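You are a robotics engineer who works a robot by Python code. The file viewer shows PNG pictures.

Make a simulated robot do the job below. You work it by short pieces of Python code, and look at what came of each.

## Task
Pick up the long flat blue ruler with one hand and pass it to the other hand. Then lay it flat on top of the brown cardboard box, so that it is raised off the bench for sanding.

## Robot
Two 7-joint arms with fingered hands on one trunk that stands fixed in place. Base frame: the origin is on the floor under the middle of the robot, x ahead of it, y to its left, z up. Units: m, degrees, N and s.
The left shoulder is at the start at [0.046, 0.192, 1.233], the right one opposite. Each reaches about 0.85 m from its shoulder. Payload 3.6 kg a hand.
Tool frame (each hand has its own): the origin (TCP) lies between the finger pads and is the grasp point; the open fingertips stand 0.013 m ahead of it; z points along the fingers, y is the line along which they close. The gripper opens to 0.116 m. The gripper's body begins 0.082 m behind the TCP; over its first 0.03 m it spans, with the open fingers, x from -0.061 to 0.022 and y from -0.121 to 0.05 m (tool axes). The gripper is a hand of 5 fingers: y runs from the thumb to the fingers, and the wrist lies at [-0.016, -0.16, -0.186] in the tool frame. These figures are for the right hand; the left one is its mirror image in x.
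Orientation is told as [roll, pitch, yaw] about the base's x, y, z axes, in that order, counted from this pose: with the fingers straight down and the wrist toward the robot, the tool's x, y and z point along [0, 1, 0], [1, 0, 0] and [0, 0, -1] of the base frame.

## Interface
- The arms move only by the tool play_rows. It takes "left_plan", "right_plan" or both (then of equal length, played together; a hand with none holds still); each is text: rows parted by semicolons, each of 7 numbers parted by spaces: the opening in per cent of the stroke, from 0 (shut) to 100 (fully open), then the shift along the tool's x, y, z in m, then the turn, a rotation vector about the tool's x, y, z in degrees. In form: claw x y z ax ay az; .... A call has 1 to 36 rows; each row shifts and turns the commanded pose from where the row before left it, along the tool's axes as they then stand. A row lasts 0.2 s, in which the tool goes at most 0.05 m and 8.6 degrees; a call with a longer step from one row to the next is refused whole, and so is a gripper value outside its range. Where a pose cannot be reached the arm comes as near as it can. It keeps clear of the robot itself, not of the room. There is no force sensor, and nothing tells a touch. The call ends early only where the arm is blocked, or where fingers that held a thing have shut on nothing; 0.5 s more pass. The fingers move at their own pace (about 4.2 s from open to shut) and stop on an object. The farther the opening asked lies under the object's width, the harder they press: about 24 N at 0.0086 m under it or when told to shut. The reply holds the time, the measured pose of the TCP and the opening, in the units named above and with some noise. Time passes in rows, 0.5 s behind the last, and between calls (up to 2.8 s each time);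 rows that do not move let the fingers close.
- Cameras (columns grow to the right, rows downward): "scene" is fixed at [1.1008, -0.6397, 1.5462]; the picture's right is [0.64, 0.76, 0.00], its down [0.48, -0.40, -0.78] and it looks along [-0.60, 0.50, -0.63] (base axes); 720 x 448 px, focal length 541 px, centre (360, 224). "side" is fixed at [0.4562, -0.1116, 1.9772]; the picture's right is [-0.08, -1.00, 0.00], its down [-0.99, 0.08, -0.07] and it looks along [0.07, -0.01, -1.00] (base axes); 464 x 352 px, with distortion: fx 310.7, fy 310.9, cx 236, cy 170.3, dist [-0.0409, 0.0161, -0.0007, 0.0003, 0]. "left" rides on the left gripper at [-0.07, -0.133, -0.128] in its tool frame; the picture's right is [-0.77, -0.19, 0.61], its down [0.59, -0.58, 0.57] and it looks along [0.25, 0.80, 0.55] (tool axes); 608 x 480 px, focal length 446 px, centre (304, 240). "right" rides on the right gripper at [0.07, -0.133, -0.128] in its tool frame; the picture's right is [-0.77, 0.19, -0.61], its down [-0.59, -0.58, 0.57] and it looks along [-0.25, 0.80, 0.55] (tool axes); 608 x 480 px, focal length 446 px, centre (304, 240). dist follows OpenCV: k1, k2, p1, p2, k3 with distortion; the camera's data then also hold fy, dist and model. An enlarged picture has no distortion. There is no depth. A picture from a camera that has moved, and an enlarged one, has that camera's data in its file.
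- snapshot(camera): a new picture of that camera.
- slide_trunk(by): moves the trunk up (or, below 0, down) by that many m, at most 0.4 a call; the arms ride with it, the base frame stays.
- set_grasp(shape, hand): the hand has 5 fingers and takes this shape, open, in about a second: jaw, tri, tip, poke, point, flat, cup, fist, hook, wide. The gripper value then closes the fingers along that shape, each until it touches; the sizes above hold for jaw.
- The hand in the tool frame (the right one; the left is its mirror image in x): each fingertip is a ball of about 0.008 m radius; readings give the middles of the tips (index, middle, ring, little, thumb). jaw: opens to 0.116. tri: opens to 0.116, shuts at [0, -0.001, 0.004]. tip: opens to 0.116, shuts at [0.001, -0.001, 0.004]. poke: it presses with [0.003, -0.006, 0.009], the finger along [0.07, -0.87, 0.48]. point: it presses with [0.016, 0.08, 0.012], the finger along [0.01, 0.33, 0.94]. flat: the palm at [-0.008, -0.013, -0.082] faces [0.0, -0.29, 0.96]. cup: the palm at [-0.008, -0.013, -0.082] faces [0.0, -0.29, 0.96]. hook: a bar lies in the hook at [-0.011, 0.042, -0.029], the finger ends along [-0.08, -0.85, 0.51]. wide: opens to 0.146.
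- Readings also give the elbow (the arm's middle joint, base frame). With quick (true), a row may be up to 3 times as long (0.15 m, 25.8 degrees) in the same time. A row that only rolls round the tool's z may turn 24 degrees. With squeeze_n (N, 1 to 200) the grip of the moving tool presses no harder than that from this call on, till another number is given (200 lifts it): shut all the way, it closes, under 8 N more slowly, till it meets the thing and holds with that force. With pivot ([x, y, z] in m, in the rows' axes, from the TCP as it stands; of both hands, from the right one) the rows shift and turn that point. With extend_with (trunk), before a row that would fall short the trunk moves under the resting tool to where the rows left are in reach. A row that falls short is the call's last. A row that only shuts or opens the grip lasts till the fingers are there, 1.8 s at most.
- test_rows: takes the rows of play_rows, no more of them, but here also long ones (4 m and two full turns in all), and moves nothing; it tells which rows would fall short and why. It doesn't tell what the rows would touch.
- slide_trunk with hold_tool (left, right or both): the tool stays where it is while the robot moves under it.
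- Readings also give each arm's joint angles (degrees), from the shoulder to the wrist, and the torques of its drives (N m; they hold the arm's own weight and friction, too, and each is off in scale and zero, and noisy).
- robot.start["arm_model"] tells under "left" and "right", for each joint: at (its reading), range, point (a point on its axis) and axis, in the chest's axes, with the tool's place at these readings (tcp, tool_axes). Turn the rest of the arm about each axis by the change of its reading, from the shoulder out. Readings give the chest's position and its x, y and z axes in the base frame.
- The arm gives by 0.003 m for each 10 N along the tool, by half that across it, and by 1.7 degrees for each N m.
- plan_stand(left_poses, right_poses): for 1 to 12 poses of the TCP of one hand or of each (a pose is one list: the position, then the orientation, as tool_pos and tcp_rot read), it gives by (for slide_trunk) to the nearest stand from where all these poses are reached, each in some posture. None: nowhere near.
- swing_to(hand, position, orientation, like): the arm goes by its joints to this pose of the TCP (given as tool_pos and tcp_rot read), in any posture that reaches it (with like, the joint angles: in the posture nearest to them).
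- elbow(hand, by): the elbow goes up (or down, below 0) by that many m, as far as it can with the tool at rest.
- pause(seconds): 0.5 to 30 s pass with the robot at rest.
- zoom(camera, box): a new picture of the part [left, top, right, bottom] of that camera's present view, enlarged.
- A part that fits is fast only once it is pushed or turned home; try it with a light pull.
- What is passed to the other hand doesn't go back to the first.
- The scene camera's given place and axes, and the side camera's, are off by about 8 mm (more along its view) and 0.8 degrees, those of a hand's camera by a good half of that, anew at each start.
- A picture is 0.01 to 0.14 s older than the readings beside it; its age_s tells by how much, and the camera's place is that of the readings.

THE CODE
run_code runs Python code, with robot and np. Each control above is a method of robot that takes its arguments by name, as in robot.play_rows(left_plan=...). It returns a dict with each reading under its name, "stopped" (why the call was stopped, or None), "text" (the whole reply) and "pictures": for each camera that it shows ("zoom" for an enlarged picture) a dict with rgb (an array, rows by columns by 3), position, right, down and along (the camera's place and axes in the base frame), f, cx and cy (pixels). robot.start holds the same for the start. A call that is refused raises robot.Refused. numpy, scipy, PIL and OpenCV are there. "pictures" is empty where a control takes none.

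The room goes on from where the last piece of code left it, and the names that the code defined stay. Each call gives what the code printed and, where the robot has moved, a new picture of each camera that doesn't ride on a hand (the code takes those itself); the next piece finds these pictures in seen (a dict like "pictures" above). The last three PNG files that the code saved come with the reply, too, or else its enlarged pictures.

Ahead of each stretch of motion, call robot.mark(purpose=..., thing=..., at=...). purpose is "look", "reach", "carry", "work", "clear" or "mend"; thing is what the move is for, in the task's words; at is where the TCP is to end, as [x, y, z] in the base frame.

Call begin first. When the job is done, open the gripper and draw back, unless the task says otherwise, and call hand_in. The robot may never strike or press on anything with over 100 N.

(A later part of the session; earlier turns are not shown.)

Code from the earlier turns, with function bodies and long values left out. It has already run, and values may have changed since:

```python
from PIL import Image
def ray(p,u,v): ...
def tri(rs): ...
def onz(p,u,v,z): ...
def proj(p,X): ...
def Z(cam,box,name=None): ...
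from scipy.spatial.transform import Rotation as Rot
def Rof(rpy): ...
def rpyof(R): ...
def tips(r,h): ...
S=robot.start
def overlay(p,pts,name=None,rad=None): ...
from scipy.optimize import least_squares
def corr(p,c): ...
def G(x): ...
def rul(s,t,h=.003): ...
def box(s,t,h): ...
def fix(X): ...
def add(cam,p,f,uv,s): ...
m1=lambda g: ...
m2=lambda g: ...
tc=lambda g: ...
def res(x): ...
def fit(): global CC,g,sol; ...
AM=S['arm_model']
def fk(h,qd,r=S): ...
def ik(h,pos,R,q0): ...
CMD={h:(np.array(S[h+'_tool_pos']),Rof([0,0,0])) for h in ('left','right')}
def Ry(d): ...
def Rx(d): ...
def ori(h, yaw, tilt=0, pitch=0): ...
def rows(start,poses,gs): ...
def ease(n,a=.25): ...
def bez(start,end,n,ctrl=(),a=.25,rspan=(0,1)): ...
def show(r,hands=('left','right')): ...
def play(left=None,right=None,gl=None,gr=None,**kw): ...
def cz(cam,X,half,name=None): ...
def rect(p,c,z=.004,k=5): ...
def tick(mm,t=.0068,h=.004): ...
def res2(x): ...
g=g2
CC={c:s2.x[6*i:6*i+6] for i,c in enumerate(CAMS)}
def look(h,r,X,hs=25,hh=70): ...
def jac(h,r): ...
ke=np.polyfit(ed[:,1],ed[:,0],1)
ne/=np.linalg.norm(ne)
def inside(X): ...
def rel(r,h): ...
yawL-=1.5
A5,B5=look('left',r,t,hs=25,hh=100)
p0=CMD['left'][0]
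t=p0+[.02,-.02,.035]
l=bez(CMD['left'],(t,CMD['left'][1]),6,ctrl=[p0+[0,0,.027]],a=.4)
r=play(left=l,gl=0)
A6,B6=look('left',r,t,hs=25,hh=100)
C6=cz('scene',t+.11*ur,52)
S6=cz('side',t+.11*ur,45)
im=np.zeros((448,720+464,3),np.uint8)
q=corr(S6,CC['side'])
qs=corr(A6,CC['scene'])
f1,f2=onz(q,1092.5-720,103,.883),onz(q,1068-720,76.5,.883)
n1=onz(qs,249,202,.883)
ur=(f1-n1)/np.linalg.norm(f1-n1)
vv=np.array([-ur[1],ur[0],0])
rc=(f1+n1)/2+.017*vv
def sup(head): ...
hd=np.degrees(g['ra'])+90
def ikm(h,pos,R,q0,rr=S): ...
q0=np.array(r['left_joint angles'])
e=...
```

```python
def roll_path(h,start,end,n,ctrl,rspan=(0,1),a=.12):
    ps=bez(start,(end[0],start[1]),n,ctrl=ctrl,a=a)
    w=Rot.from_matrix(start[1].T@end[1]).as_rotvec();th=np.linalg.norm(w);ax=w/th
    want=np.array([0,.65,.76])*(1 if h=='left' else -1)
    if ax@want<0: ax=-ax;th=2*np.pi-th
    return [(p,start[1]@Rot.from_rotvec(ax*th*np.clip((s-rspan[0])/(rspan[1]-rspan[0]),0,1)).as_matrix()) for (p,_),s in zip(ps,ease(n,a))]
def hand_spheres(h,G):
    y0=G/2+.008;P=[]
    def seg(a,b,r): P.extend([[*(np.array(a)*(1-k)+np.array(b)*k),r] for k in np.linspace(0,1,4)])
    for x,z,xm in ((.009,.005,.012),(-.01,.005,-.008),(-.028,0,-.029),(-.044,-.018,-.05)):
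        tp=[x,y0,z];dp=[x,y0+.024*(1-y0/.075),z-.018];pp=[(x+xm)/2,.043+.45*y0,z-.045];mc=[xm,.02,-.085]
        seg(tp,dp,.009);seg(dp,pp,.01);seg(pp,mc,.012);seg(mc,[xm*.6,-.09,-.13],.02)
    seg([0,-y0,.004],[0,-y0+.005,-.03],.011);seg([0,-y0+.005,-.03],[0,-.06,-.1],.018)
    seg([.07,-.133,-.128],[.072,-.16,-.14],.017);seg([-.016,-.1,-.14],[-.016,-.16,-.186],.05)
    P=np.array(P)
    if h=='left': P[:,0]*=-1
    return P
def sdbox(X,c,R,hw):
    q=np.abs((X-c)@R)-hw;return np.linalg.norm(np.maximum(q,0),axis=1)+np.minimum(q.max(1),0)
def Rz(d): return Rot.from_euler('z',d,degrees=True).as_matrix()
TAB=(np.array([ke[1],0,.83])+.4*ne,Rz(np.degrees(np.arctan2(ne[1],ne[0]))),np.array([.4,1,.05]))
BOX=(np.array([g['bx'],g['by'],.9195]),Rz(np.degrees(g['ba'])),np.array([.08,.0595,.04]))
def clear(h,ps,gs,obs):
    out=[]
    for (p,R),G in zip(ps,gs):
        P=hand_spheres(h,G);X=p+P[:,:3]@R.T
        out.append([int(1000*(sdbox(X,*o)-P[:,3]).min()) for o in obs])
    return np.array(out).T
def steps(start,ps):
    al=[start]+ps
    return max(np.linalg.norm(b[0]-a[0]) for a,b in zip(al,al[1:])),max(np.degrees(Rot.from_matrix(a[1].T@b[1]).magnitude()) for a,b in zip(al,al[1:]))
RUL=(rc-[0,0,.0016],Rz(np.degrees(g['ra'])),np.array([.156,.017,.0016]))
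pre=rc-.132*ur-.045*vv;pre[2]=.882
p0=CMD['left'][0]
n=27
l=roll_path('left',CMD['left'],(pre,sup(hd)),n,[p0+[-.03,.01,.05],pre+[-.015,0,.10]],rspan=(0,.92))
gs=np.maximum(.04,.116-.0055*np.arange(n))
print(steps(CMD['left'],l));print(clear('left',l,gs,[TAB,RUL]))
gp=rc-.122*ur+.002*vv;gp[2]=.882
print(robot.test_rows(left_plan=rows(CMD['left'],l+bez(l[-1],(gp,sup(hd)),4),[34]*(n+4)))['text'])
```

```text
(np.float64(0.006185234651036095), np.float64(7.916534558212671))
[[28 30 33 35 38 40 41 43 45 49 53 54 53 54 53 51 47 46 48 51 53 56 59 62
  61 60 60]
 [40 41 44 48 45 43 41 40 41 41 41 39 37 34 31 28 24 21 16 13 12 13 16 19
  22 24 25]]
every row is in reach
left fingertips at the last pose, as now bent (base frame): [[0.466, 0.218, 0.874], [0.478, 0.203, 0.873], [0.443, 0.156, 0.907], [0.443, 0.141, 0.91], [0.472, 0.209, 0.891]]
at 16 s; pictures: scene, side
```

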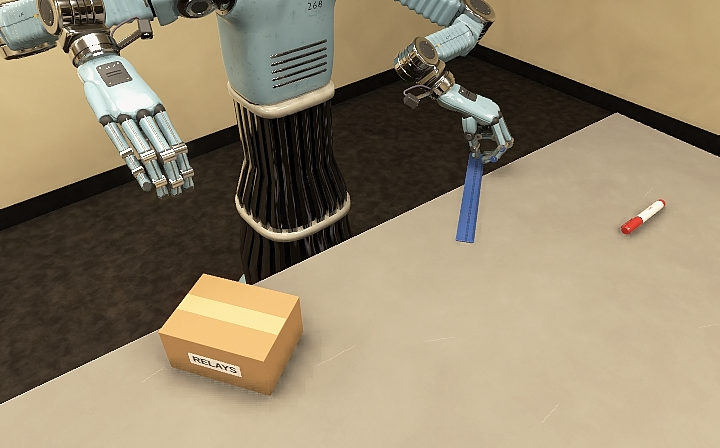

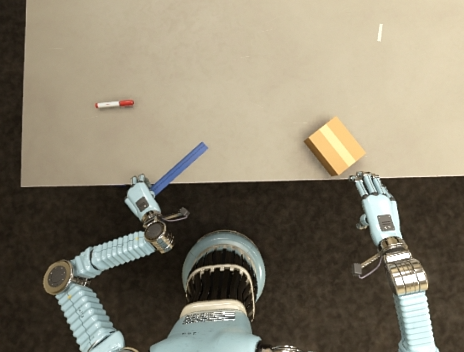

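```python
l=roll_path('left',CMD['left'],(pre,sup(hd)),n,[p0+[-.04,.0,.05],pre+[-.035,-.012,.09]],rspan=(0,.92))
c=clear('left',l,gs,[TAB,RUL]);print(c)
tt=robot.test_rows(left_plan=rows(CMD['left'],l+bez(l[-1],(gp,sup(hd)),4),[34]*(n+4)))['text'];print(tt)
if tt.startswith('every row') and c.min()>=18:
    robot.mark(purpose='mend',thing='long flat blue ruler',at=pre.tolist())
    r=robot.set_grasp(shape='jaw',hand='left');show(r,['left'])
    r=play(left=l,gl=30)
    print(rel(r,'left'))
    A7,B7=look('left',r,pre,hs=40,hh=200)
    S7=cz('side',pre,45,'a.png')
```

```text
[[27 29 32 34 36 38 39 40 43 48 51 54 55 58 59 56 54 53 55 57 58 60 63 64
  62 61 60]
 [41 42 45 46 42 39 37 37 37 37 37 37 37 38 37 35 32 27 23 21 19 19 20 21
  23 24 25]]
every row is in reach
left fingertips at the last pose, as now bent (base frame): [[0.467, 0.218, 0.874], [0.478, 0.203, 0.873], [0.444, 0.155, 0.907], [0.443, 0.141, 0.91], [0.472, 0.209, 0.891]]
stopped: None t 17.0 chest [0.0189, 0.0012, 1.2337]
left pos [0.4944, 0.1895, 0.9206] cmd [0.4945 0.1891 0.9209] rot [0.2, 0.0, 33.5] cmd [ 0.1 -0.1 33.7] gap 0.1045
  tips [[-0.0089, 0.0643, 0.0047], [0.0095, 0.0623, 0.0047], [0.0282, 0.0594, 0.0014], [0.0442, 0.0562, -0.0123], [0.0005, -0.0626, 0.004]]
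  q [46.0, 50.1, -57.8, 123.9, 14.7, -107.3, 99.4] tau [15.26, 4.71, 5.23, 2.81, -1.34, -0.13, -0.12]
stopped: None t 23.2 chest [0.0188, 0.0011, 1.2341]
code12:16: UserWarning: Gimbal lock detected. Setting third angle to zero since it is not possible to uniquely determine all angles.
  LOG.append(r);show(r,a.keys());return r
left pos [0.425, 0.1868, 0.8794] cmd [0.426  0.1866 0.882 ] rot [93.9, 89.8, -49.1] cmd [142.9  90.    0. ] gap 0.0358
  tips [[-0.0089, 0.0245, 0.0053], [0.0099, 0.0255, 0.0041], [0.0264, 0.0257, -0.0003], [0.044, 0.0295, -0.0167], [0.0004, -0.0258, 0.004]]
  q [81.8, 39.2, -113.0, 124.6, 37.9, -95.8, -26.1] tau [15.67, 2.84, 3.54, 1.67, -0.5, -0.71, -0.17]
[[-0.1415 -0.0403  0.8549]
 [-0.1227 -0.0416  0.8539]
 [-0.1062 -0.046   0.8538]
 [-0.0887 -0.0624  0.85  ]
 [-0.1324 -0.0417  0.9052]]
at 23 s; pictures: scene, side, b.png, c.png, a.png
```

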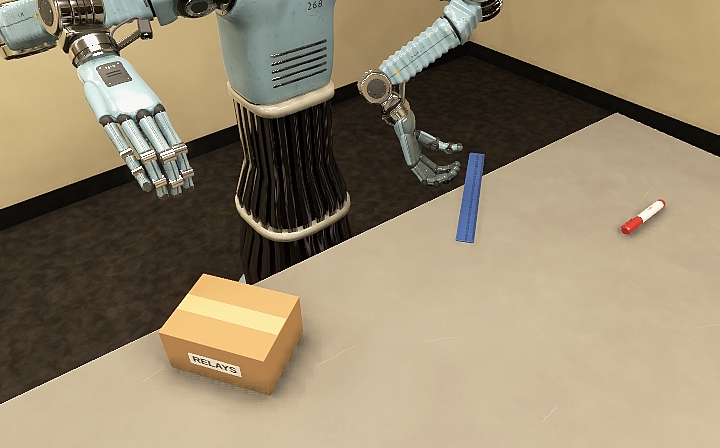

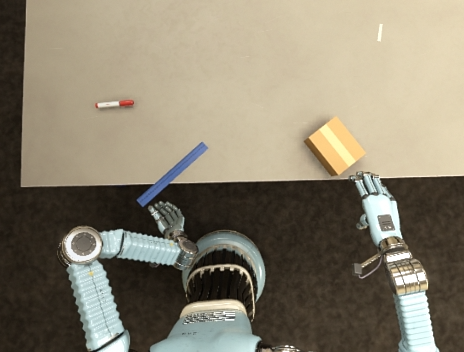

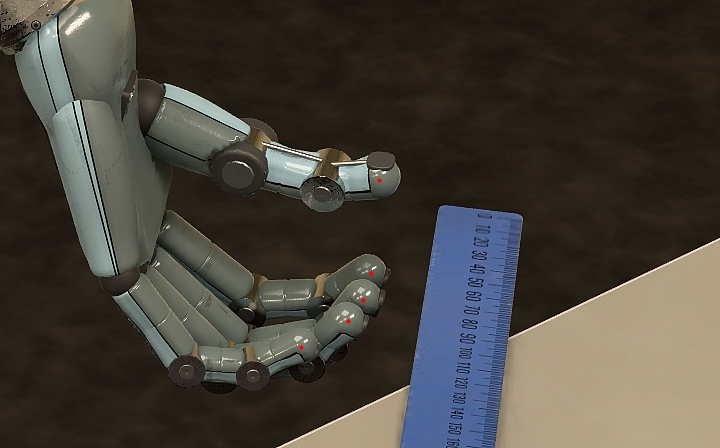

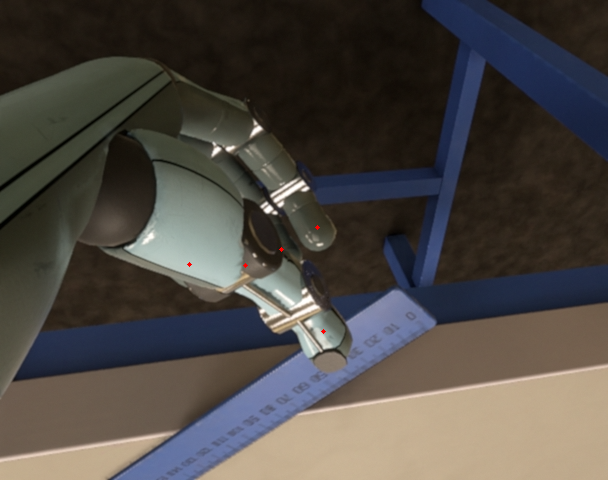

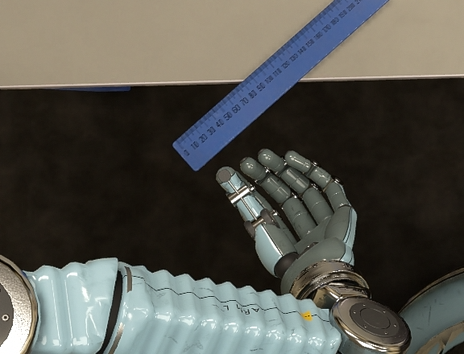

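```python
import warnings;warnings.filterwarnings('ignore')
gp=rc-.116*ur+.002*vv;gp[2]=.8855
robot.mark(purpose='reach',thing='long flat blue ruler',at=gp.tolist())
l=bez(CMD['left'],(gp,sup(hd)),5,a=.4)
print(clear('left',l,[.03]*5,[TAB,RUL]))
r=play(left=l+[l[-1]]*3,gl=[25]*6+[0,0],squeeze_n=24)
print(rel(r,'left'))
A8,B8=look('left',r,gp,hs=25,hh=120)
C8=cz('scene',gp+.11*ur,52);S8=cz('side',gp+.11*ur,45)
def pair(a,b,name='a.png'):
    a=a['rgb'];b=b['rgb'];im=np.zeros((max(len(a),len(b)),a.shape[1]+b.shape[1],3),np.uint8);im[:len(a),:a.shape[1]]=a;im[:len(b),a.shape[1]:]=b;Image.fromarray(im).save(name)
pair(C8,S8)
```

```text
[[56 44 30 19 14]
 [18 11  9  7  5]]
stopped: None t 26.8 chest [0.0189, 0.0011, 1.2341]
left pos [0.4708, 0.2037, 0.8858] cmd [0.4731 0.2022 0.8855] rot [13.7, 90.1, -129.4] cmd [142.9  90.    0. ] gap 0.0102
  tips [[-0.0082, 0.0031, 0.0045], [0.0102, 0.0026, 0.0028], [0.0267, 0.0039, -0.0012], [0.0435, 0.0044, -0.0174], [-0.0002, -0.0121, 0.0001]]
  q [83.8, 43.1, -112.5, 118.7, 38.5, -88.4, -33.2] tau [16.84, 3.14, 4.2, 1.03, -0.6, -0.79, -0.15]
[[-0.1268  0.0056  0.8827]
 [-0.1084  0.0039  0.8832]
 [-0.0919 -0.0002  0.8819]
 [-0.0752 -0.0164  0.8814]
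 [-0.1188  0.0012  0.8979]]
at 27 s; pictures: scene, side, b.png, c.png, a.png
```

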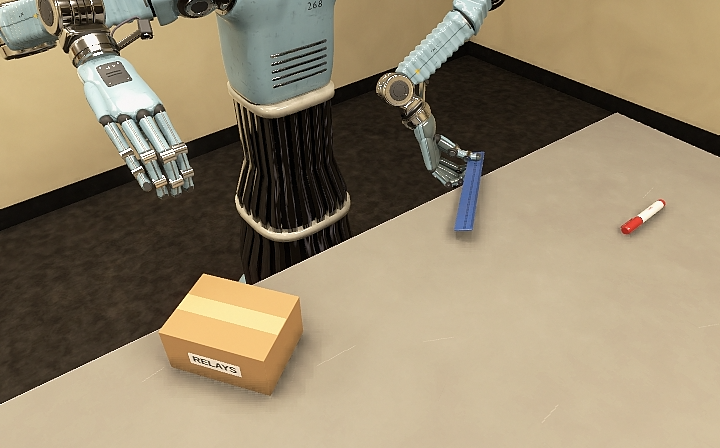

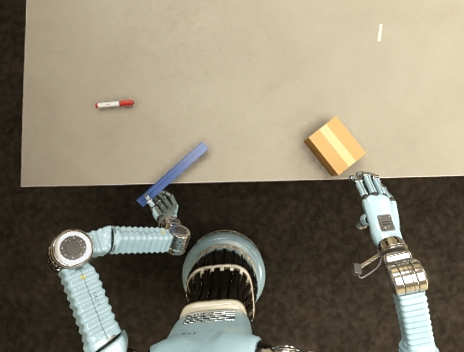

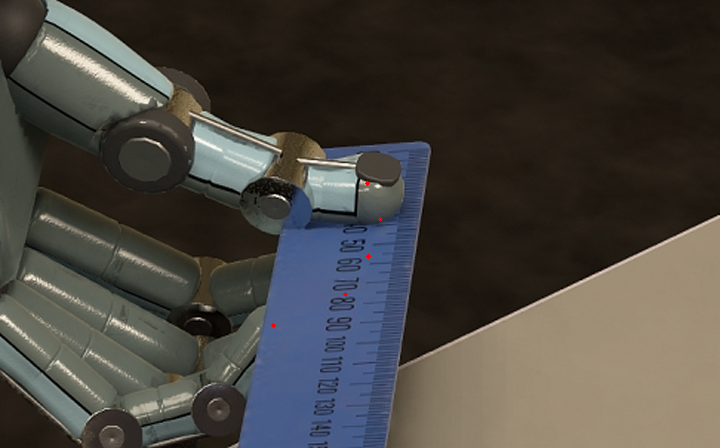

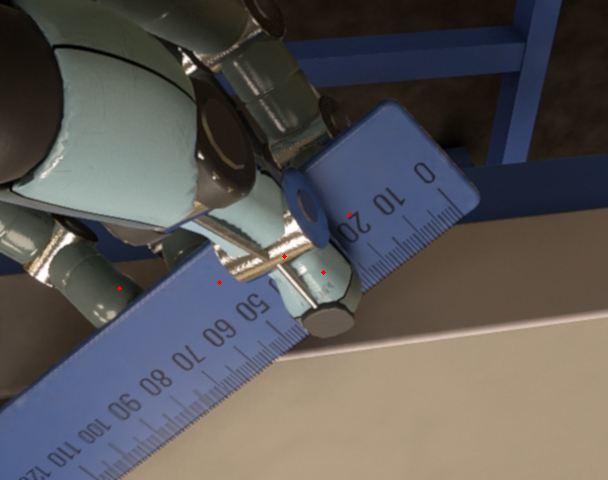

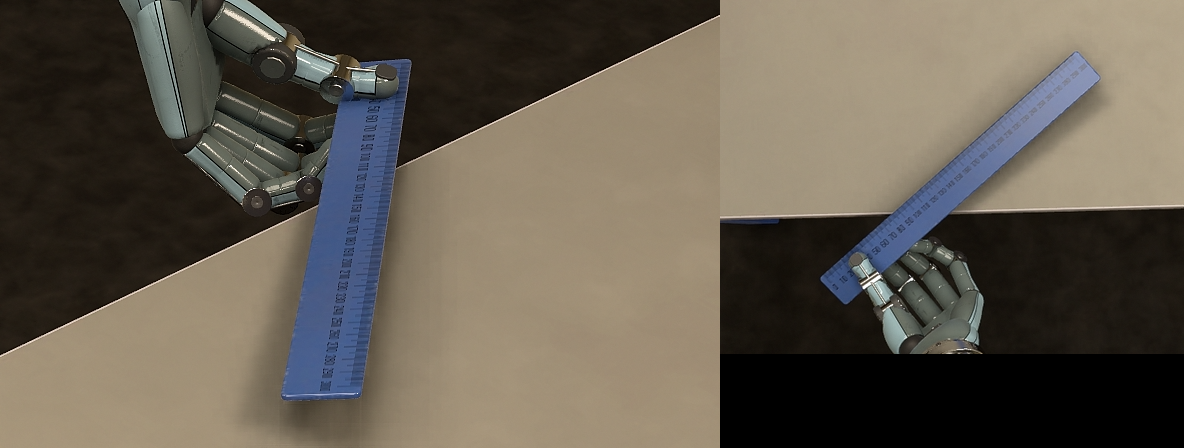

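```python
def cor(s,t): return np.array([s*.156,t*.017,.001])
def tk(mm): return np.array([mm/1000-.15,.0068,.0018])
def fit_ruler(obs,c0,R_0):
    def f(x):
        R=R_0@Rot.from_rotvec(x[3:]).as_matrix()
        return np.concatenate([(proj(corr(p,CC[c]),c0+x[:3]+R@X)-uv)/s for c,p,X,uv,s in obs])
    s=least_squares(f,np.zeros(6),x_scale=.01);print('res',s.fun.round(1))
    R=R_0@Rot.from_rotvec(s.x[3:]).as_matrix();print('centre',c0+s.x[:3],'roll,pitch,yaw',Rot.from_matrix(R).as_euler('xyz',degrees=True))
    return c0+s.x[:3],R
ob=[('scene',C8,cor(-1,1),(412,58.5),1),('scene',C8,cor(1,-1),(281.5,397.5),1),('scene',C8,cor(1,1),(361,395.5),1),
('side',S8,cor(-1,1),(100,277),1),('side',S8,cor(-1,-1),(125,305),1),('side',S8,cor(1,1),(356,50.5),1),('side',S8,cor(1,-1),(381.5,77.5),1),
('left',B8,cor(-1,-1),(390,96),4),('left',B8,cor(-1,1),(484,198),4),('left',B8,tk(0),(440,188),4),('left',B8,tk(50),(253,311),4)]
c_,R_=fit_ruler(ob,RUL[0],RUL[1])
def meas(r,h): return np.array(r[h+'_tool_pos']),Rof(r[h+'_tcp_rot'])
pm,Rm=meas(r,'left');cin,Rin=Rm.T@(c_-pm),Rm.T@R_;print(cin,Rin)
```

```text
res [ 0.9 -1.5 -1.  -0.6  0.7  0.6 -0.6  0.1  0.8 -0.7  2.  -2.5  1.8 -1.1
  0.3 -1.8  0.  -1.5 -0.8 -1.7  2.7  0.6]
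centre [0.5395 0.1062 0.8975] roll,pitch,yaw [ 11.661   -3.9072 -53.8309]
[ 0.1193 -0.0118 -0.0036] [[ 0.9976 -0.0014 -0.0697]
 [-0.0686 -0.2    -0.9774]
 [-0.0126  0.9798 -0.1996]]
at 27 s; pictures: none, as the robot has not moved
```

```python
def Rr(roll,pitch,yaw): return Rot.from_euler('xyz',[roll,pitch,yaw],degrees=True).as_matrix()
Hc=np.array([.60,-.04,.99]);HR=Rr(6,0,-85)
RL=HR@Rin.T;pL=Hc-RL@cin
def right_on(c,R,s=.133,back=0):
    # mirror of the way the ruler settled in the left pinch
    Rt=R@Rr(-10,-3,0)@np.array([[1,0,0],[0,0,1.],[0,-1,0]])
    return c+R@np.array([s,0,0])+Rt@np.array([0,.003,.002-back]),Rt
preR=right_on(Hc,HR,back=.05);print(pL,preR, preR[1].T@(Hc-right_on(Hc,HR)[0]),preR[1].T@HR)
n=28
lL=bez(CMD['left'],(pL,RL),18,ctrl=[CMD['left'][0]+[0,0,.11],pL+[-.06,.05,.01]],a=.3,rspan=(.15,1));lL+=[lL[-1]]*(n-18)
lR=roll_path('right',CMD['right'],preR,n,[np.array([.45,-.25,1.11])],rspan=(0,.97))
print(steps(CMD['left'],lL),steps(CMD['right'],lR))
gs=np.maximum(.035,.116-.0055*np.arange(n))
print(clear('left',lL,[0]*n,[TAB]));print(clear('right',lR,gs,[TAB,BOX,(Hc,HR,RUL[2])]))
print(robot.test_rows(left_plan=rows(CMD['left'],lL,[0]*n),right_plan=rows(CMD['right'],lR,[30]*n))['text'])
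ub=np.array([np.cos(g['ba']),np.sin(g['ba']),0])
Bc=np.array([g['bx'],g['by'],.961])-.016*ub;BR=Rr(0,0,np.degrees(g['ba'])-180)
plc=right_on(Bc,BR);print(plc,clear('right',[plc]*2,[0,.03],[TAB,BOX]))
l2=lR[1::2]+[right_on(Hc,HR)]+bez(right_on(Hc,HR),plc,14,ctrl=[np.array([.6,-.35,1.1]),plc[0]+[0,0,.14]])
print(robot.test_rows(right_plan=rows(CMD['right'],l2,[30]*len(l2)))['text'])
```

```text
[0.5912 0.0795 0.9863] (array([ 0.5637, -0.1764,  0.9903]), array([[ 0.0816, -0.0651,  0.9945],
       [-0.9953, -0.0574,  0.0779],
       [ 0.052 , -0.9962, -0.0695]])) [-0.1328 -0.0099 -0.0032] [[ 0.9986  0.      0.0523]
 [ 0.0515 -0.1736 -0.9835]
 [ 0.0091  0.9848 -0.1734]]
(np.float64(0.017191464410151815), np.float64(2.7833542707281693)) (np.float64(0.013909976167140308), np.float64(7.5635530648712495))
[[14 15 19 25 30 39 46 49 51 52 52 52 53 52 52 51 50 50 50 50 50 50 50 50
  50 50 50 50]]
[[218 217 216 213 210 207 203 199 194 189 184 179 174 169 162 153 143 132
  120 109  98  88  78  69  61  53  48  45]
 [139 140 142 145 149 153 157 161 165 169 173 176 178 180 181 181 182 181
  181 180 179 177 176 175 175 175 176 177]
 [282 274 262 248 234 220 208 195 184 175 166 156 146 137 128 119 109  98
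   88  78  68  58  49  40  33  29  27  24]]
every row is in reach
left fingertips at the last pose, as now bent (base frame): [[0.594, 0.088, 0.983], [0.594, 0.07, 0.981], [0.592, 0.053, 0.981], [0.578, 0.035, 0.98], [0.593, 0.079, 0.997]]
right fingertips at the last pose, as now bent (base frame): [[0.564, -0.189, 0.925], [0.563, -0.17, 0.924], [0.556, -0.152, 0.923], [0.535, -0.138, 0.924], [0.572, -0.172, 1.057]]
(array([ 0.4575, -0.5409,  0.9577]), array([[-0.8402, -0.1372,  0.5246],
       [-0.5397,  0.1182, -0.8335],
       [ 0.0523, -0.9835, -0.1734]])) [[31 25]
 [12 12]]
every row is in reach
right fingertips at the last pose, as now bent (base frame): [[0.443, -0.543, 0.893], [0.459, -0.532, 0.892], [0.472, -0.519, 0.892], [0.475, -0.493, 0.895], [0.469, -0.553, 1.024]]
at 27 s; pictures: scene, side
```

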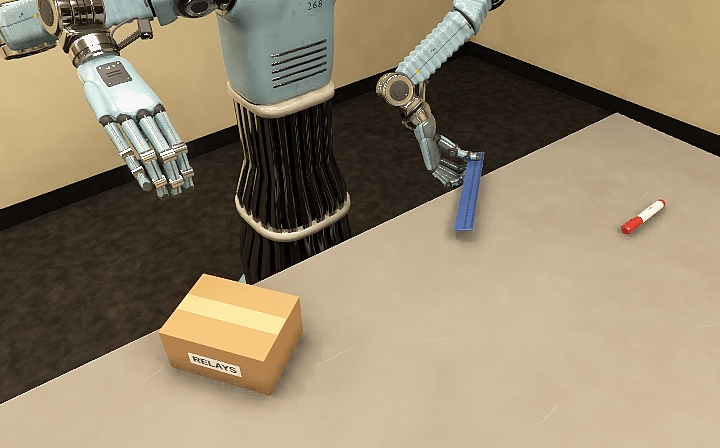

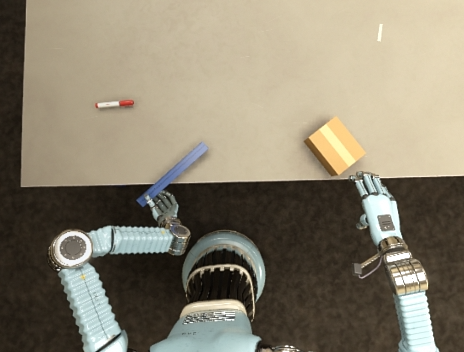

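```python
robot.mark(purpose='carry',thing='long flat blue ruler',at=pL.tolist())
r=play(left=lL,right=lR,gl=0,gr=30)
C9=cz('scene',Hc,62,'a.png');S9=cz('side',Hc,50,'b.png')
B9=cz('right',Hc+HR[:,0]*.11,130);L9=cz('left',pL,120);pair(L9,B9,'c.png')
```

```text
stopped: None t 33.7 chest [0.0199, -0.0006, 1.23]
left pos [0.5911, 0.0792, 0.9836] cmd [0.5912 0.0795 0.9863] rot [-35.1, 83.2, 150.2] cmd [-35.9  83.2 149.7] gap 0.0097
  tips [[-0.0082, 0.0031, 0.0045], [0.0095, 0.0023, 0.0035], [0.0272, 0.0002, -0.0013], [0.0436, 0.0018, -0.0173], [-0.0004, -0.012, 0.0023]]
  q [100.1, 42.8, -105.4, 107.4, 54.2, -66.6, -76.1] tau [18.96, 4.06, 5.42, -1.13, -0.8, -0.17, -0.17]
right pos [0.5646, -0.1763, 0.9891] cmd [ 0.5637 -0.1764  0.9903] rot [36.9, 84.9, -138.6] cmd [  36.8   85.  -138.6] gap 0.0353
  tips [[0.0083, 0.0254, 0.0046], [-0.0102, 0.0246, 0.0037], [-0.0271, 0.026, 0.0], [-0.0439, 0.0288, -0.0165], [-0.0006, -0.0259, 0.0036]]
  q [54.2, 62.3, -55.8, 122.5, 39.8, -77.3, -113.9] tau [11.62, 7.0, 6.97, 2.12, -0.82, 0.27, 0.02]
at 34 s; pictures: scene, side, a.png, b.png, c.png
```

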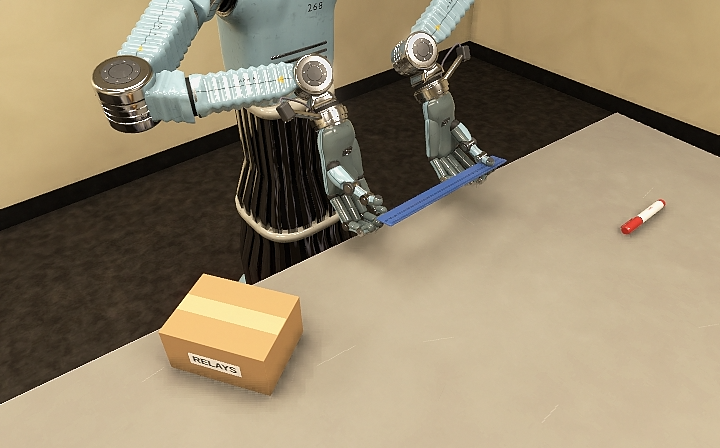

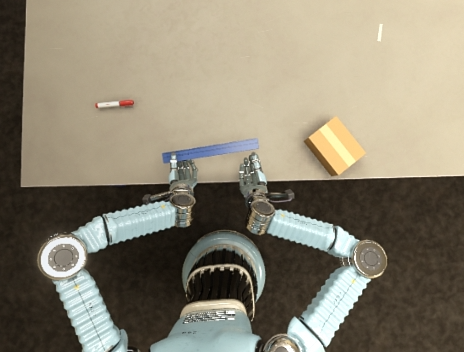

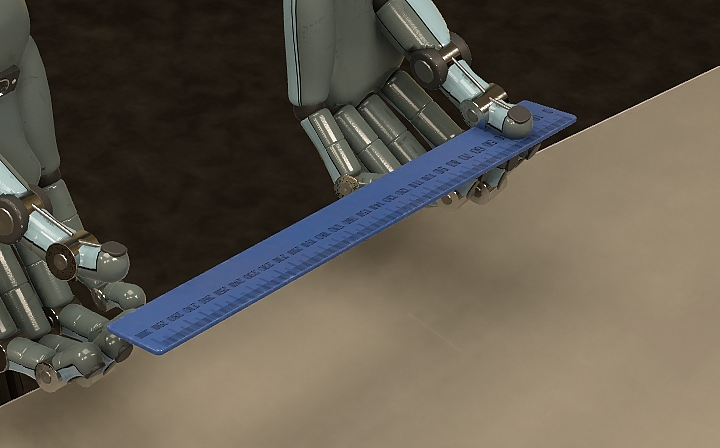

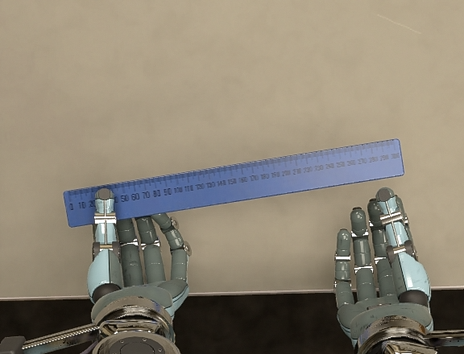

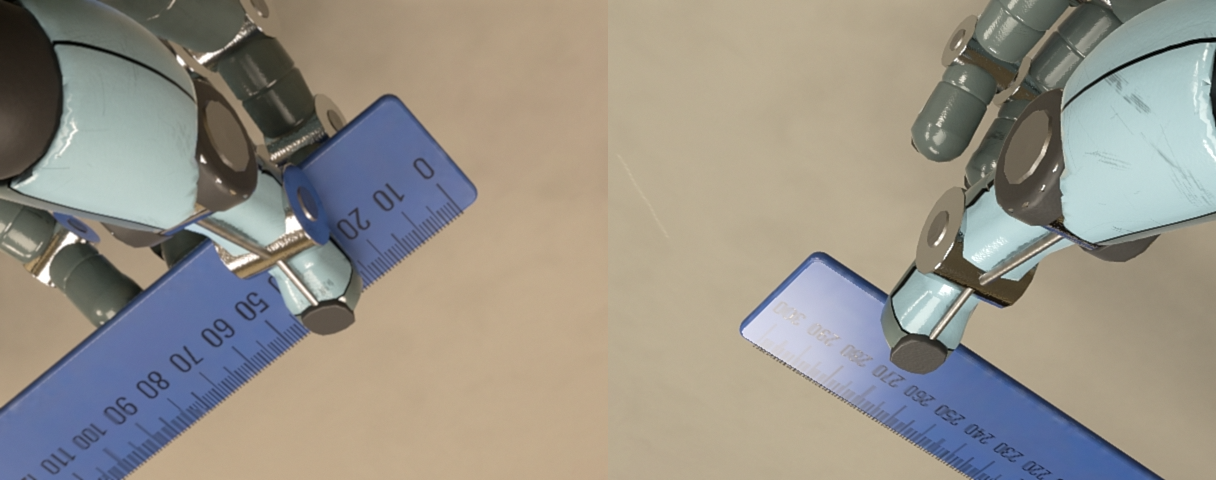

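```python
ob=[('scene',C9,cor(-1,1),(580,117.5),1),('scene',C9,cor(-1,-1),(526,99.5),1),('scene',C9,cor(1,-1),(104.5,327),1),('scene',C9,cor(1,1),(159,353.5),1),
('side',S9,cor(-1,1),(62.5,191.5),1),('side',S9,cor(-1,-1),(69,228),1),('side',S9,cor(1,1),(399,138),1),('side',S9,cor(1,-1),(404.5,175),1),
('left',L9,cor(-1,-1),(392,90),6),('left',L9,cor(-1,1),(482,194),6),('left',L9,tk(0),(439,184),6),('left',L9,tk(50),(254,308),6),
('right',B9,cor(1,-1),(817-608,249),4),('right',B9,cor(1,1),(736-608,331),4)]
c_,R_=fit_ruler(ob,Hc,HR)
pm,Rm=meas(r,'left');print(pm+Rm@cin,Rot.from_matrix(Rm@Rin).as_euler('xyz',degrees=True))
gR=right_on(c_,R_);print(gR)
overlay(corr(C9,CC['scene']),np.vstack([tips(r,'left'),tips(r,'right')]),'a.png');overlay(corr(B9,CC['right']),tips(r,'right'),'b.png',rad=.008)
```

```text
res [ 0.2 -0.7 -0.4 -0.   0.1 -0.8  0.4 -0.4 -0.1 -1.3 -0.2 -1.2  0.3 -0.8
  0.4 -0.5 -0.4 -1.3 -0.4 -1.1 -0.9 -1.4  1.3  0.5 -0.3 -1.3 -0.5 -2.1]
centre [ 0.5969 -0.0382  0.9938] roll,pitch,yaw [  8.029   -3.1749 -86.5548]
[ 0.5994 -0.0403  0.9875] [  5.9557  -0.08   -85.2276]
(array([ 0.6068, -0.171 ,  0.9981]), array([[ 0.0525, -0.0281,  0.9982],
       [-0.9929, -0.1086,  0.0491],
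       [ 0.1071, -0.9937, -0.0336]]))
at 34 s; pictures: a.png, b.png
```

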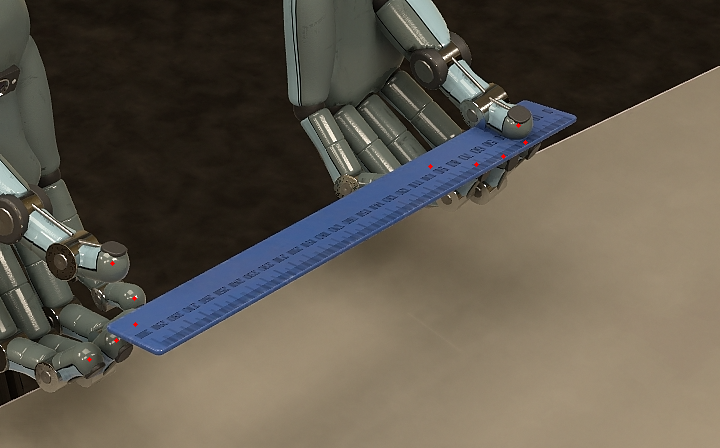

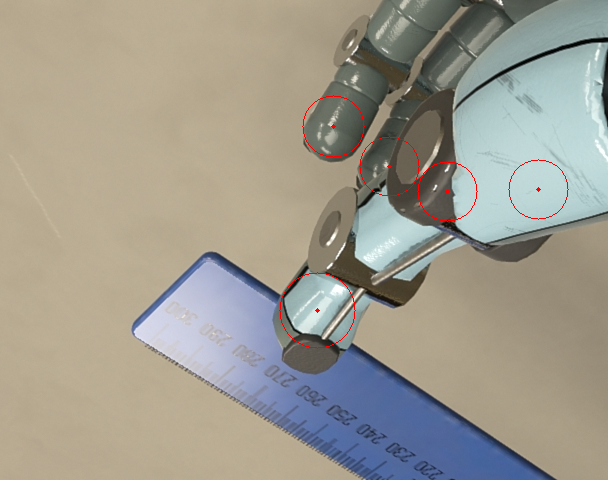

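```python
off=CMD['right'][0]-np.array(r['right_tool_pos'])
t=gR[0]+off+.001*gR[1][:,2]
robot.mark(purpose='reach',thing='long flat blue ruler',at=t.tolist())
l=bez(CMD['right'],(t,gR[1]),5,ctrl=[t-.035*gR[1][:,2]],a=.4,rspan=(0,.7))
print(clear('right',l,[.03]*5,[TAB,(c_,R_,RUL[2])]))
r=play(right=l+[l[-1]]*3,gr=[26]*6+[0,0],squeeze_n=24);show(r,['left'])
C10=cz('scene',Hc,62,'a.png');S10=cz('side',Hc,50,'b.png')
B10=cz('right',t,120);L10=cz('left',pL,120);pair(L10,B10,'c.png')
```

```text
[[49 51 51 51 51]
 [10  9  9  5  2]]
stopped: None t 37.0 chest [0.02, -0.0005, 1.23]
right pos [0.606, -0.1707, 0.998] cmd [ 0.6068 -0.1711  0.9993] rot [73.8, 83.4, -103.2] cmd [  72.6   83.6 -104.5] gap 0.0003
  tips [[0.0088, 0.0053, 0.0038], [-0.0092, 0.0046, 0.0042], [-0.027, 0.004, 0.0002], [-0.0441, 0.0049, -0.0162], [-0.0002, -0.0085, 0.0026]]
  q [58.7, 56.9, -57.8, 113.9, 37.1, -78.4, -116.2] tau [13.98, 6.32, 7.49, 1.74, -1.1, 0.2, 0.13]
stopped: None t 37.0 chest [0.02, -0.0005, 1.23]
left pos [0.5913, 0.0793, 0.9837] cmd [0.5912 0.0795 0.9863] rot [-34.3, 83.2, 151.2] cmd [-35.9  83.2 149.7] gap 0.0097
  tips [[-0.0082, 0.0031, 0.0045], [0.0095, 0.0023, 0.0035], [0.027, 0.001, -0.0026], [0.0443, 0.0025, -0.0181], [-0.0004, -0.012, 0.0023]]
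  q [100.1, 42.8, -105.3, 107.3, 54.4, -66.5, -76.2] tau [19.23, 3.25, 5.28, -1.21, -0.65, -0.38, -0.17]
at 37 s; pictures: scene, side, a.png, b.png, c.png
```

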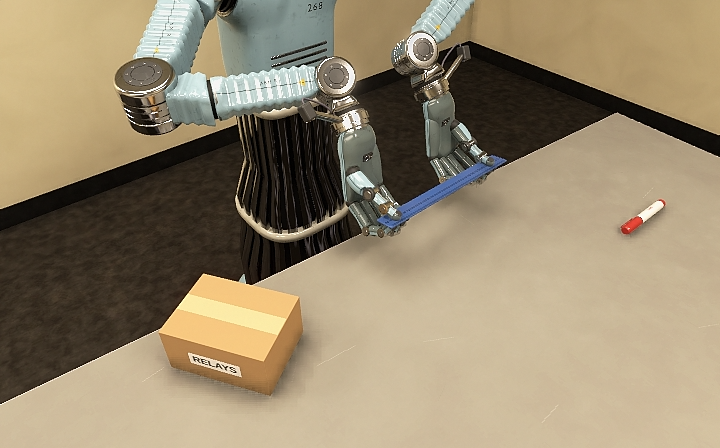

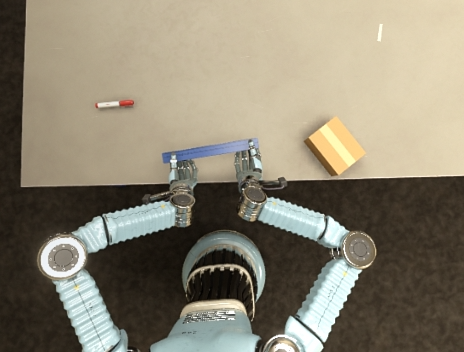

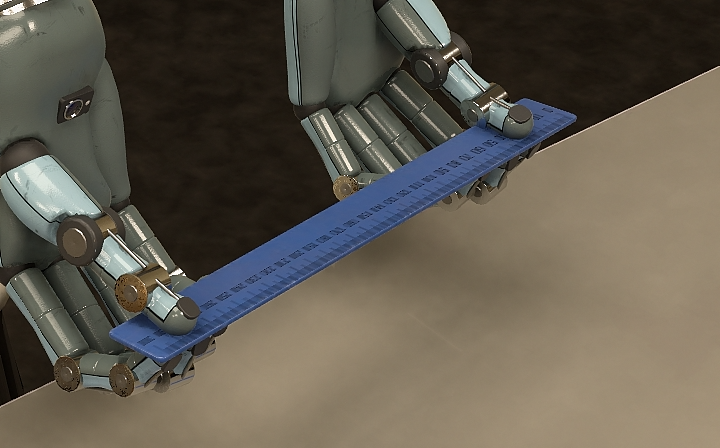

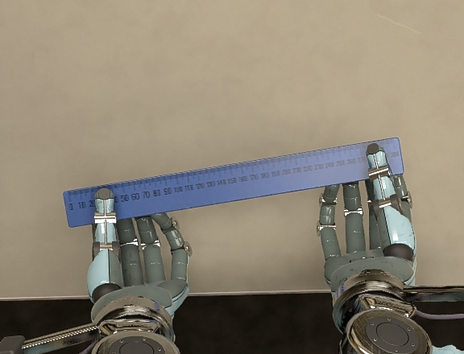

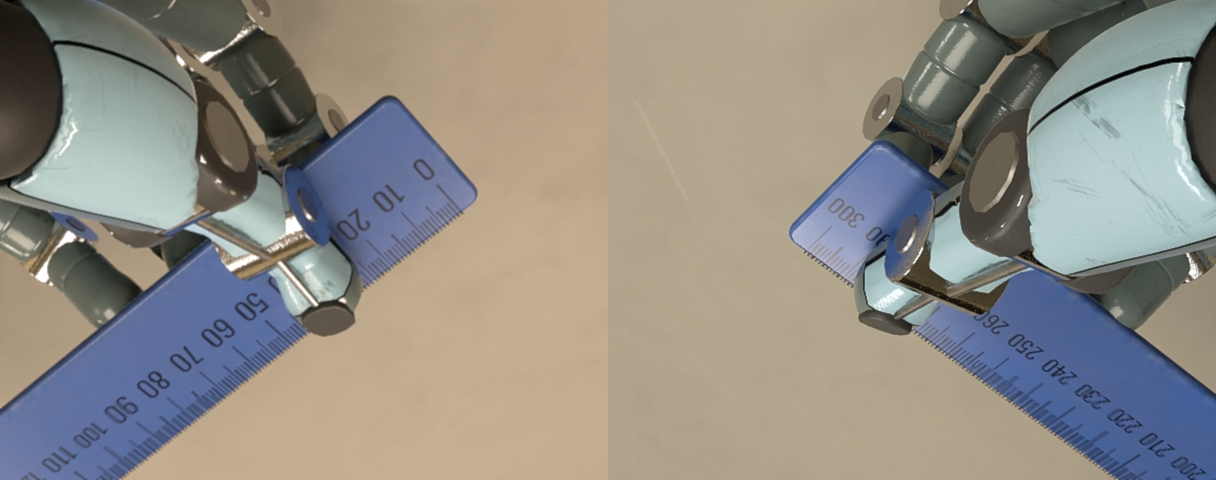

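```python
robot.mark(purpose='clear',thing='long flat blue ruler',at=CMD['left'][0].tolist())
r=play(left=[CMD['left']],gl=50);show(r,['right'])
C11=cz('scene',Hc,62,'a.png');S11=cz('side',Hc,50,'b.png')
B11=cz('right',t,120);L11=cz('left',pL,120);pair(L11,B11,'c.png')
```

```text
stopped: None t 38.6 chest [0.0199, -0.0007, 1.23]
left pos [0.5911, 0.0792, 0.9837] cmd [0.5912 0.0795 0.9863] rot [-34.8, 83.2, 150.7] cmd [-35.9  83.2 149.7] gap 0.058
  tips [[-0.0081, 0.0356, 0.0049], [0.0097, 0.0359, 0.0048], [0.0265, 0.0373, -0.0007], [0.0431, 0.04, -0.0162], [0.0002, -0.0378, 0.0049]]
  q [100.1, 42.8, -105.4, 107.4, 54.2, -66.5, -76.1] tau [19.13, 3.67, 5.44, -1.08, -0.78, -0.22, -0.17]
stopped: None t 38.6 chest [0.0199, -0.0007, 1.23]
right pos [0.6062, -0.1712, 0.9981] cmd [ 0.6068 -0.1711  0.9993] rot [72.6, 83.6, -104.6] cmd [  72.6   83.6 -104.5] gap 0.0003
  tips [[0.0095, 0.005, 0.0039], [-0.0092, 0.0046, 0.0042], [-0.027, 0.004, 0.0002], [-0.0443, 0.0034, -0.0161], [-0.0003, -0.0077, 0.003]]
  q [58.7, 56.9, -57.6, 113.8, 37.3, -78.4, -116.1] tau [13.24, 6.36, 7.22, 2.25, -1.04, 0.35, -0.05]
at 39 s; pictures: scene, side, a.png, b.png, c.png
```

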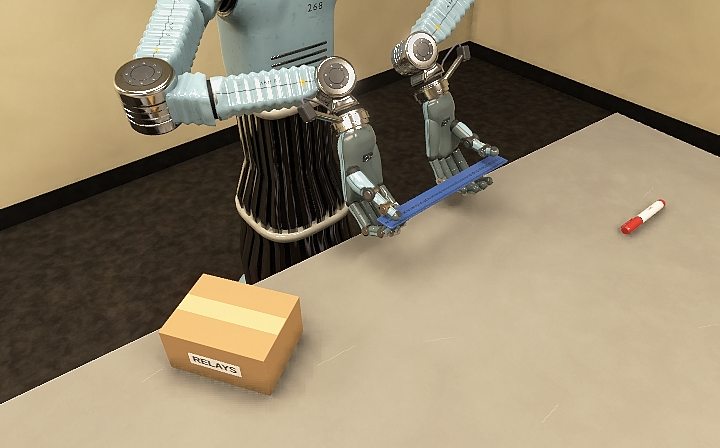

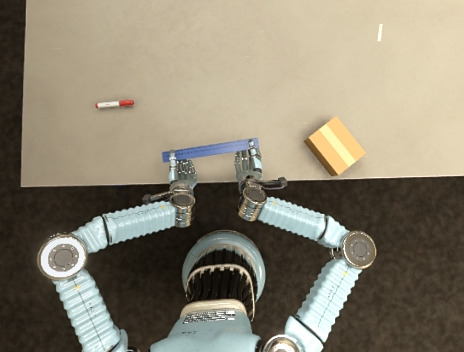

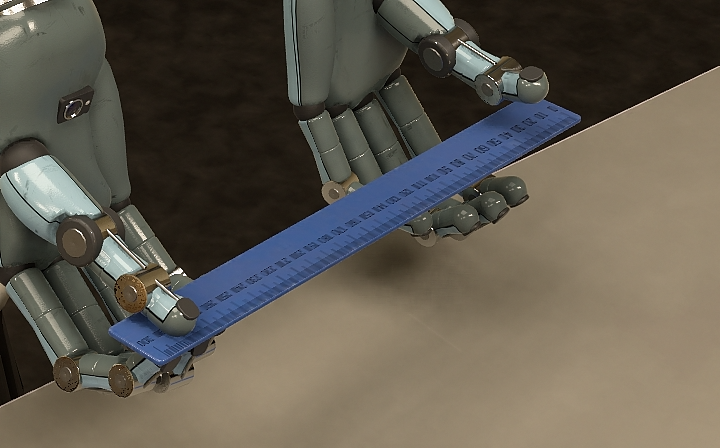

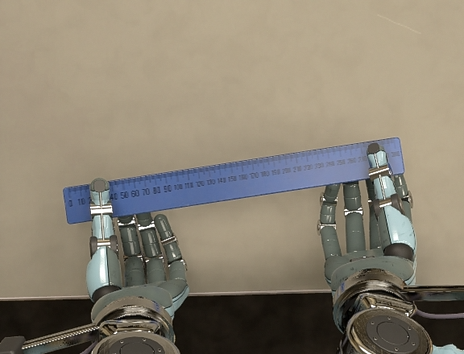

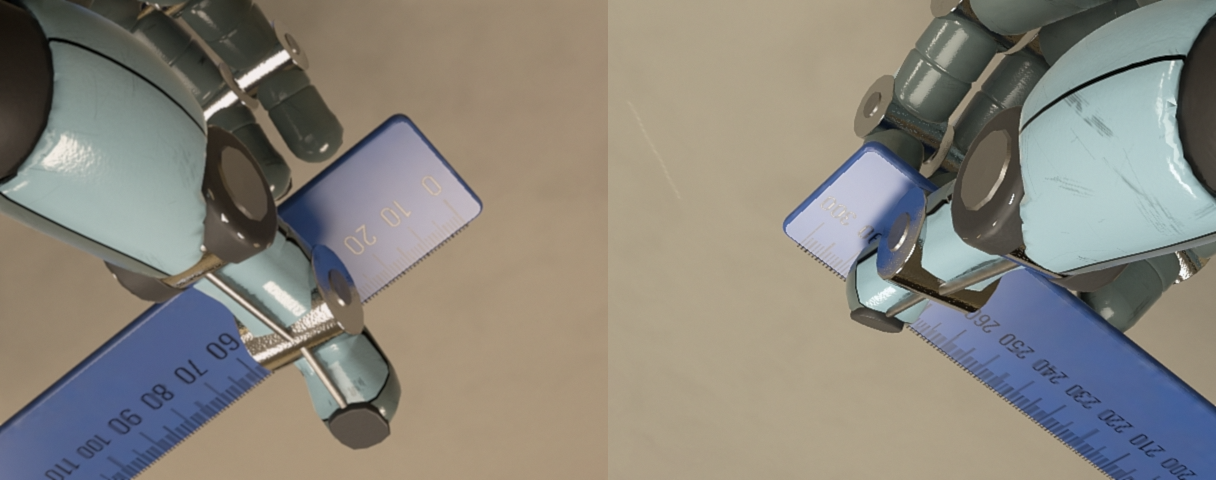

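```python
ob=[('scene',C11,cor(-1,1),(584.5,117.5),1),('scene',C11,cor(1,-1),(106,329.5),1),('scene',C11,cor(1,1),(161,363),1),
('side',S11,cor(-1,1),(62.5,187.5),1),('side',S11,cor(-1,-1),(67.5,224.5),1),('side',S11,cor(1,1),(399.5,137),1),('side',S11,cor(1,-1),(404.5,174),1),
('left',L11,cor(-1,-1),(402,110),6),('left',L11,cor(-1,1),(487,210),6),
('right',B11,cor(1,-1),(870-608,139),4),('right',B11,cor(1,1),(779-608,227),4)]
c_,R_=fit_ruler(ob,Hc,HR)
pm,Rm=meas(r,'right');cin,Rin=Rm.T@(c_-pm),Rm.T@R_;print(cin,Rin)
Bc=np.array([g['bx'],g['by'],.9607])-.016*ub
RP=BR@Rin.T;pP=Bc-RP@cin;hov=pP+[0,0,.02];print(pP,RP)
n=24
lR=[CMD['right']]*2+bez(CMD['right'],(hov,RP),n-2,ctrl=[np.array([.58,-.26,1.08]),hov+[-.04,.0,.13]],a=.3,rspan=(.05,.92))
home=np.array([.44,.30,1.05])
lL=bez(CMD['left'],(home,sup(0)),14,ctrl=[CMD['left'][0]-.12*CMD['left'][1][:,2]+[0,.04,.01]],a=.3);lL+=[lL[-1]]*(n-14)
print(steps(CMD['left'],lL),steps(CMD['right'],lR))
print(clear('right',lR+[(pP,RP)],[0]*(n+1),[TAB,BOX]))
gl=[50]*4+[100]*(n-4)
print(clear('left',lL,[.058]*4+list(np.minimum(.116,.058+.0055*np.arange(1,n-3))),[TAB,(c_,R_,RUL[2])]))
rp=np.array([[s*.156,t*.017,-.0016] for s in np.linspace(-1,1,30) for t in (-1,1)])
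print([int(1000*sdbox(p+(cin+rp@Rin.T)@R.T,*BOX).min()) for p,R in lR])
print(robot.test_rows(left_plan=rows(CMD['left'],lL,gl),right_plan=rows(CMD['right'],lR,[0]*n))['text'])
```

```text
res [ 0.1 -0.6  0.3 -0.8 -0.  -0.2 -0.1 -0.7  0.  -1.1  0.3 -1.5  0.9 -1.6
 -0.4 -1.1 -0.4 -1.5  1.  -1.3  0.2 -1.3]
centre [ 0.5991 -0.0388  0.9946] roll,pitch,yaw [  1.8169  -2.2053 -86.7066]
[-0.1322 -0.0106 -0.0007] [[ 0.9977 -0.0046  0.0682]
 [ 0.0678 -0.0658 -0.9955]
 [ 0.0091  0.9978 -0.0654]]
[ 0.4569 -0.5388  0.9591] [[-0.8419 -0.0926  0.5316]
 [-0.5353  0.0188 -0.8444]
 [ 0.0682 -0.9955 -0.0654]]
(np.float64(0.027444076645516666), np.float64(0.8268077486745077)) (np.float64(0.02764538049609477), np.float64(4.195811089267056))
[[ 58  58  61  66  73  82  91 100 109 115 121 125 127 129 129 127 122 114
  101  85  70  57  48  43  24]
 [172 172 169 163 155 146 135 125 116 109 102  96  89  83  74  66  57  45
   37  23  17  16  14  13  13]]
[[ 38  40  44  52  64  73  84  94 102 109 115 119 121 120 119 119 119 119
  119 119 119 119 119 119]
 [ 16  23  25  34  50  68  85 104 124 145 165 181 191 196 196 196 196 196
  196 196 196 196 196 196]]
[176, 176, 174, 169, 161, 151, 139, 128, 121, 118, 115, 113, 111, 110, 108, 104, 99, 89, 76, 61, 45, 32, 24, 19]
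left hand would fall short: row 9, 10, 11, 12, 13 (row 9: joint 3, 4 at its end (1 is at the shoulder); short by 0.018 m and 1.0 degrees; another posture of the arm reaches the last pose; with extend_with the robot looks for a place from which the rows are in reach)
left fingertips at the last pose, as now bent (base frame): [[0.445, 0.308, 1.013], [0.444, 0.29, 1.013], [0.44, 0.273, 1.012], [0.423, 0.257, 1.009], [0.445, 0.3, 1.087]]
right fingertips at the last pose, as now bent (base frame): [[0.45, -0.547, 0.975], [0.466, -0.537, 0.973], [0.479, -0.524, 0.973], [0.484, -0.502, 0.973], [0.459, -0.542, 0.987]]
at 39 s; pictures: scene, side
```

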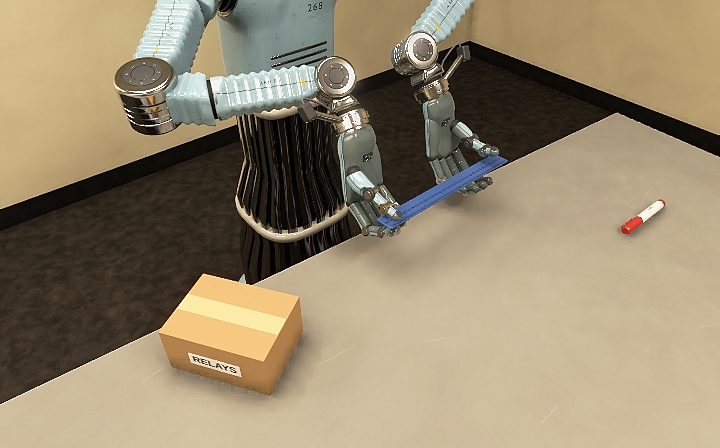

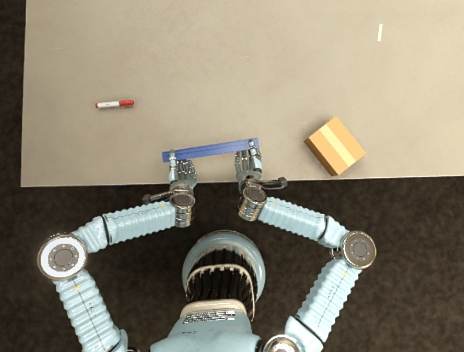

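```python
home=np.array([.50,.24,1.02])
lL=bez(CMD['left'],(home,CMD['left'][1]),11,ctrl=[CMD['left'][0]-.09*CMD['left'][1][:,2]+[0,.03,.005]],a=.3);lL+=[lL[-1]]*(n-11)
print(clear('left',lL,[.058]*4+list(np.minimum(.116,.058+.0055*np.arange(1,n-3))),[TAB,(c_,R_,RUL[2])]))
tt=robot.test_rows(left_plan=rows(CMD['left'],lL,gl),right_plan=rows(CMD['right'],lR,[0]*n))['text'];print(tt[:200])
if tt.startswith('every row'):
    robot.mark(purpose='carry',thing='long flat blue ruler',at=pP.tolist())
    r=play(left=lL,right=lR,gl=gl,gr=0)
    C12=cz('scene',Bc,100,'a.png');S12=cz('side',Bc,55,'b.png');B12=robot.snapshot(camera='right')['pictures']['right'];Image.fromarray(B12['rgb']).save('c.png')
```

```text
[[ 38  40  44  51  59  65  69  73  76  76  75  72  70  67  66  66  66  66
   66  66  66  66  66  66]
 [ 16  23  26  35  46  58  71  87 102 112 117 117 118 119 120 120 120 120
  120 120 120 120 120 120]]
every row is in reach
left fingertips at the last pose, as now bent (base frame): [[0.5, 0.251, 0.983], [0.501, 0.233, 0.982], [0.498, 0.216, 0.98], [0.482, 0.198, 0.978], [0.508, 0.239, 1.056]]
right
stopped: None t 43.9 chest [0.0193, 0.0002, 1.232]
left pos [0.5009, 0.2404, 1.0185] cmd [0.5  0.24 1.02] rot [-34.8, 83.2, 150.7] cmd [-35.9  83.2 149.7] gap 0.1157
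  tips [[-0.0081, 0.0663, 0.005], [0.01, 0.0665, 0.0046], [0.0265, 0.0661, 0.0002], [0.0436, 0.0659, -0.0199], [-0.0001, -0.0662, 0.0036]]
  q [102.2, 78.4, -113.7, 136.1, 44.0, -62.9, -80.6] tau [13.78, 0.94, 4.82, -0.22, -0.78, -0.16, -0.18]
right pos [0.4559, -0.5399, 0.9791] cmd [ 0.4569 -0.5388  0.9791] rot [47.4, 84.4, 169.7] cmd [ 46.2  84.6 168.5] gap 0.0003
  tips [[0.0085, 0.0061, 0.004], [-0.0092, 0.0046, 0.0042], [-0.0281, 0.0036, -0.0014], [-0.0442, 0.0033, -0.0167], [-0.0001, -0.0089, 0.0026]]
  q [36.7, 89.4, -48.9, 110.3, 46.5, -79.1, -82.5] tau [7.99, 12.29, 7.0, 0.59, -0.87, -0.11, -0.06]
at 44 s; pictures: scene, side, a.png, b.png, c.png
```

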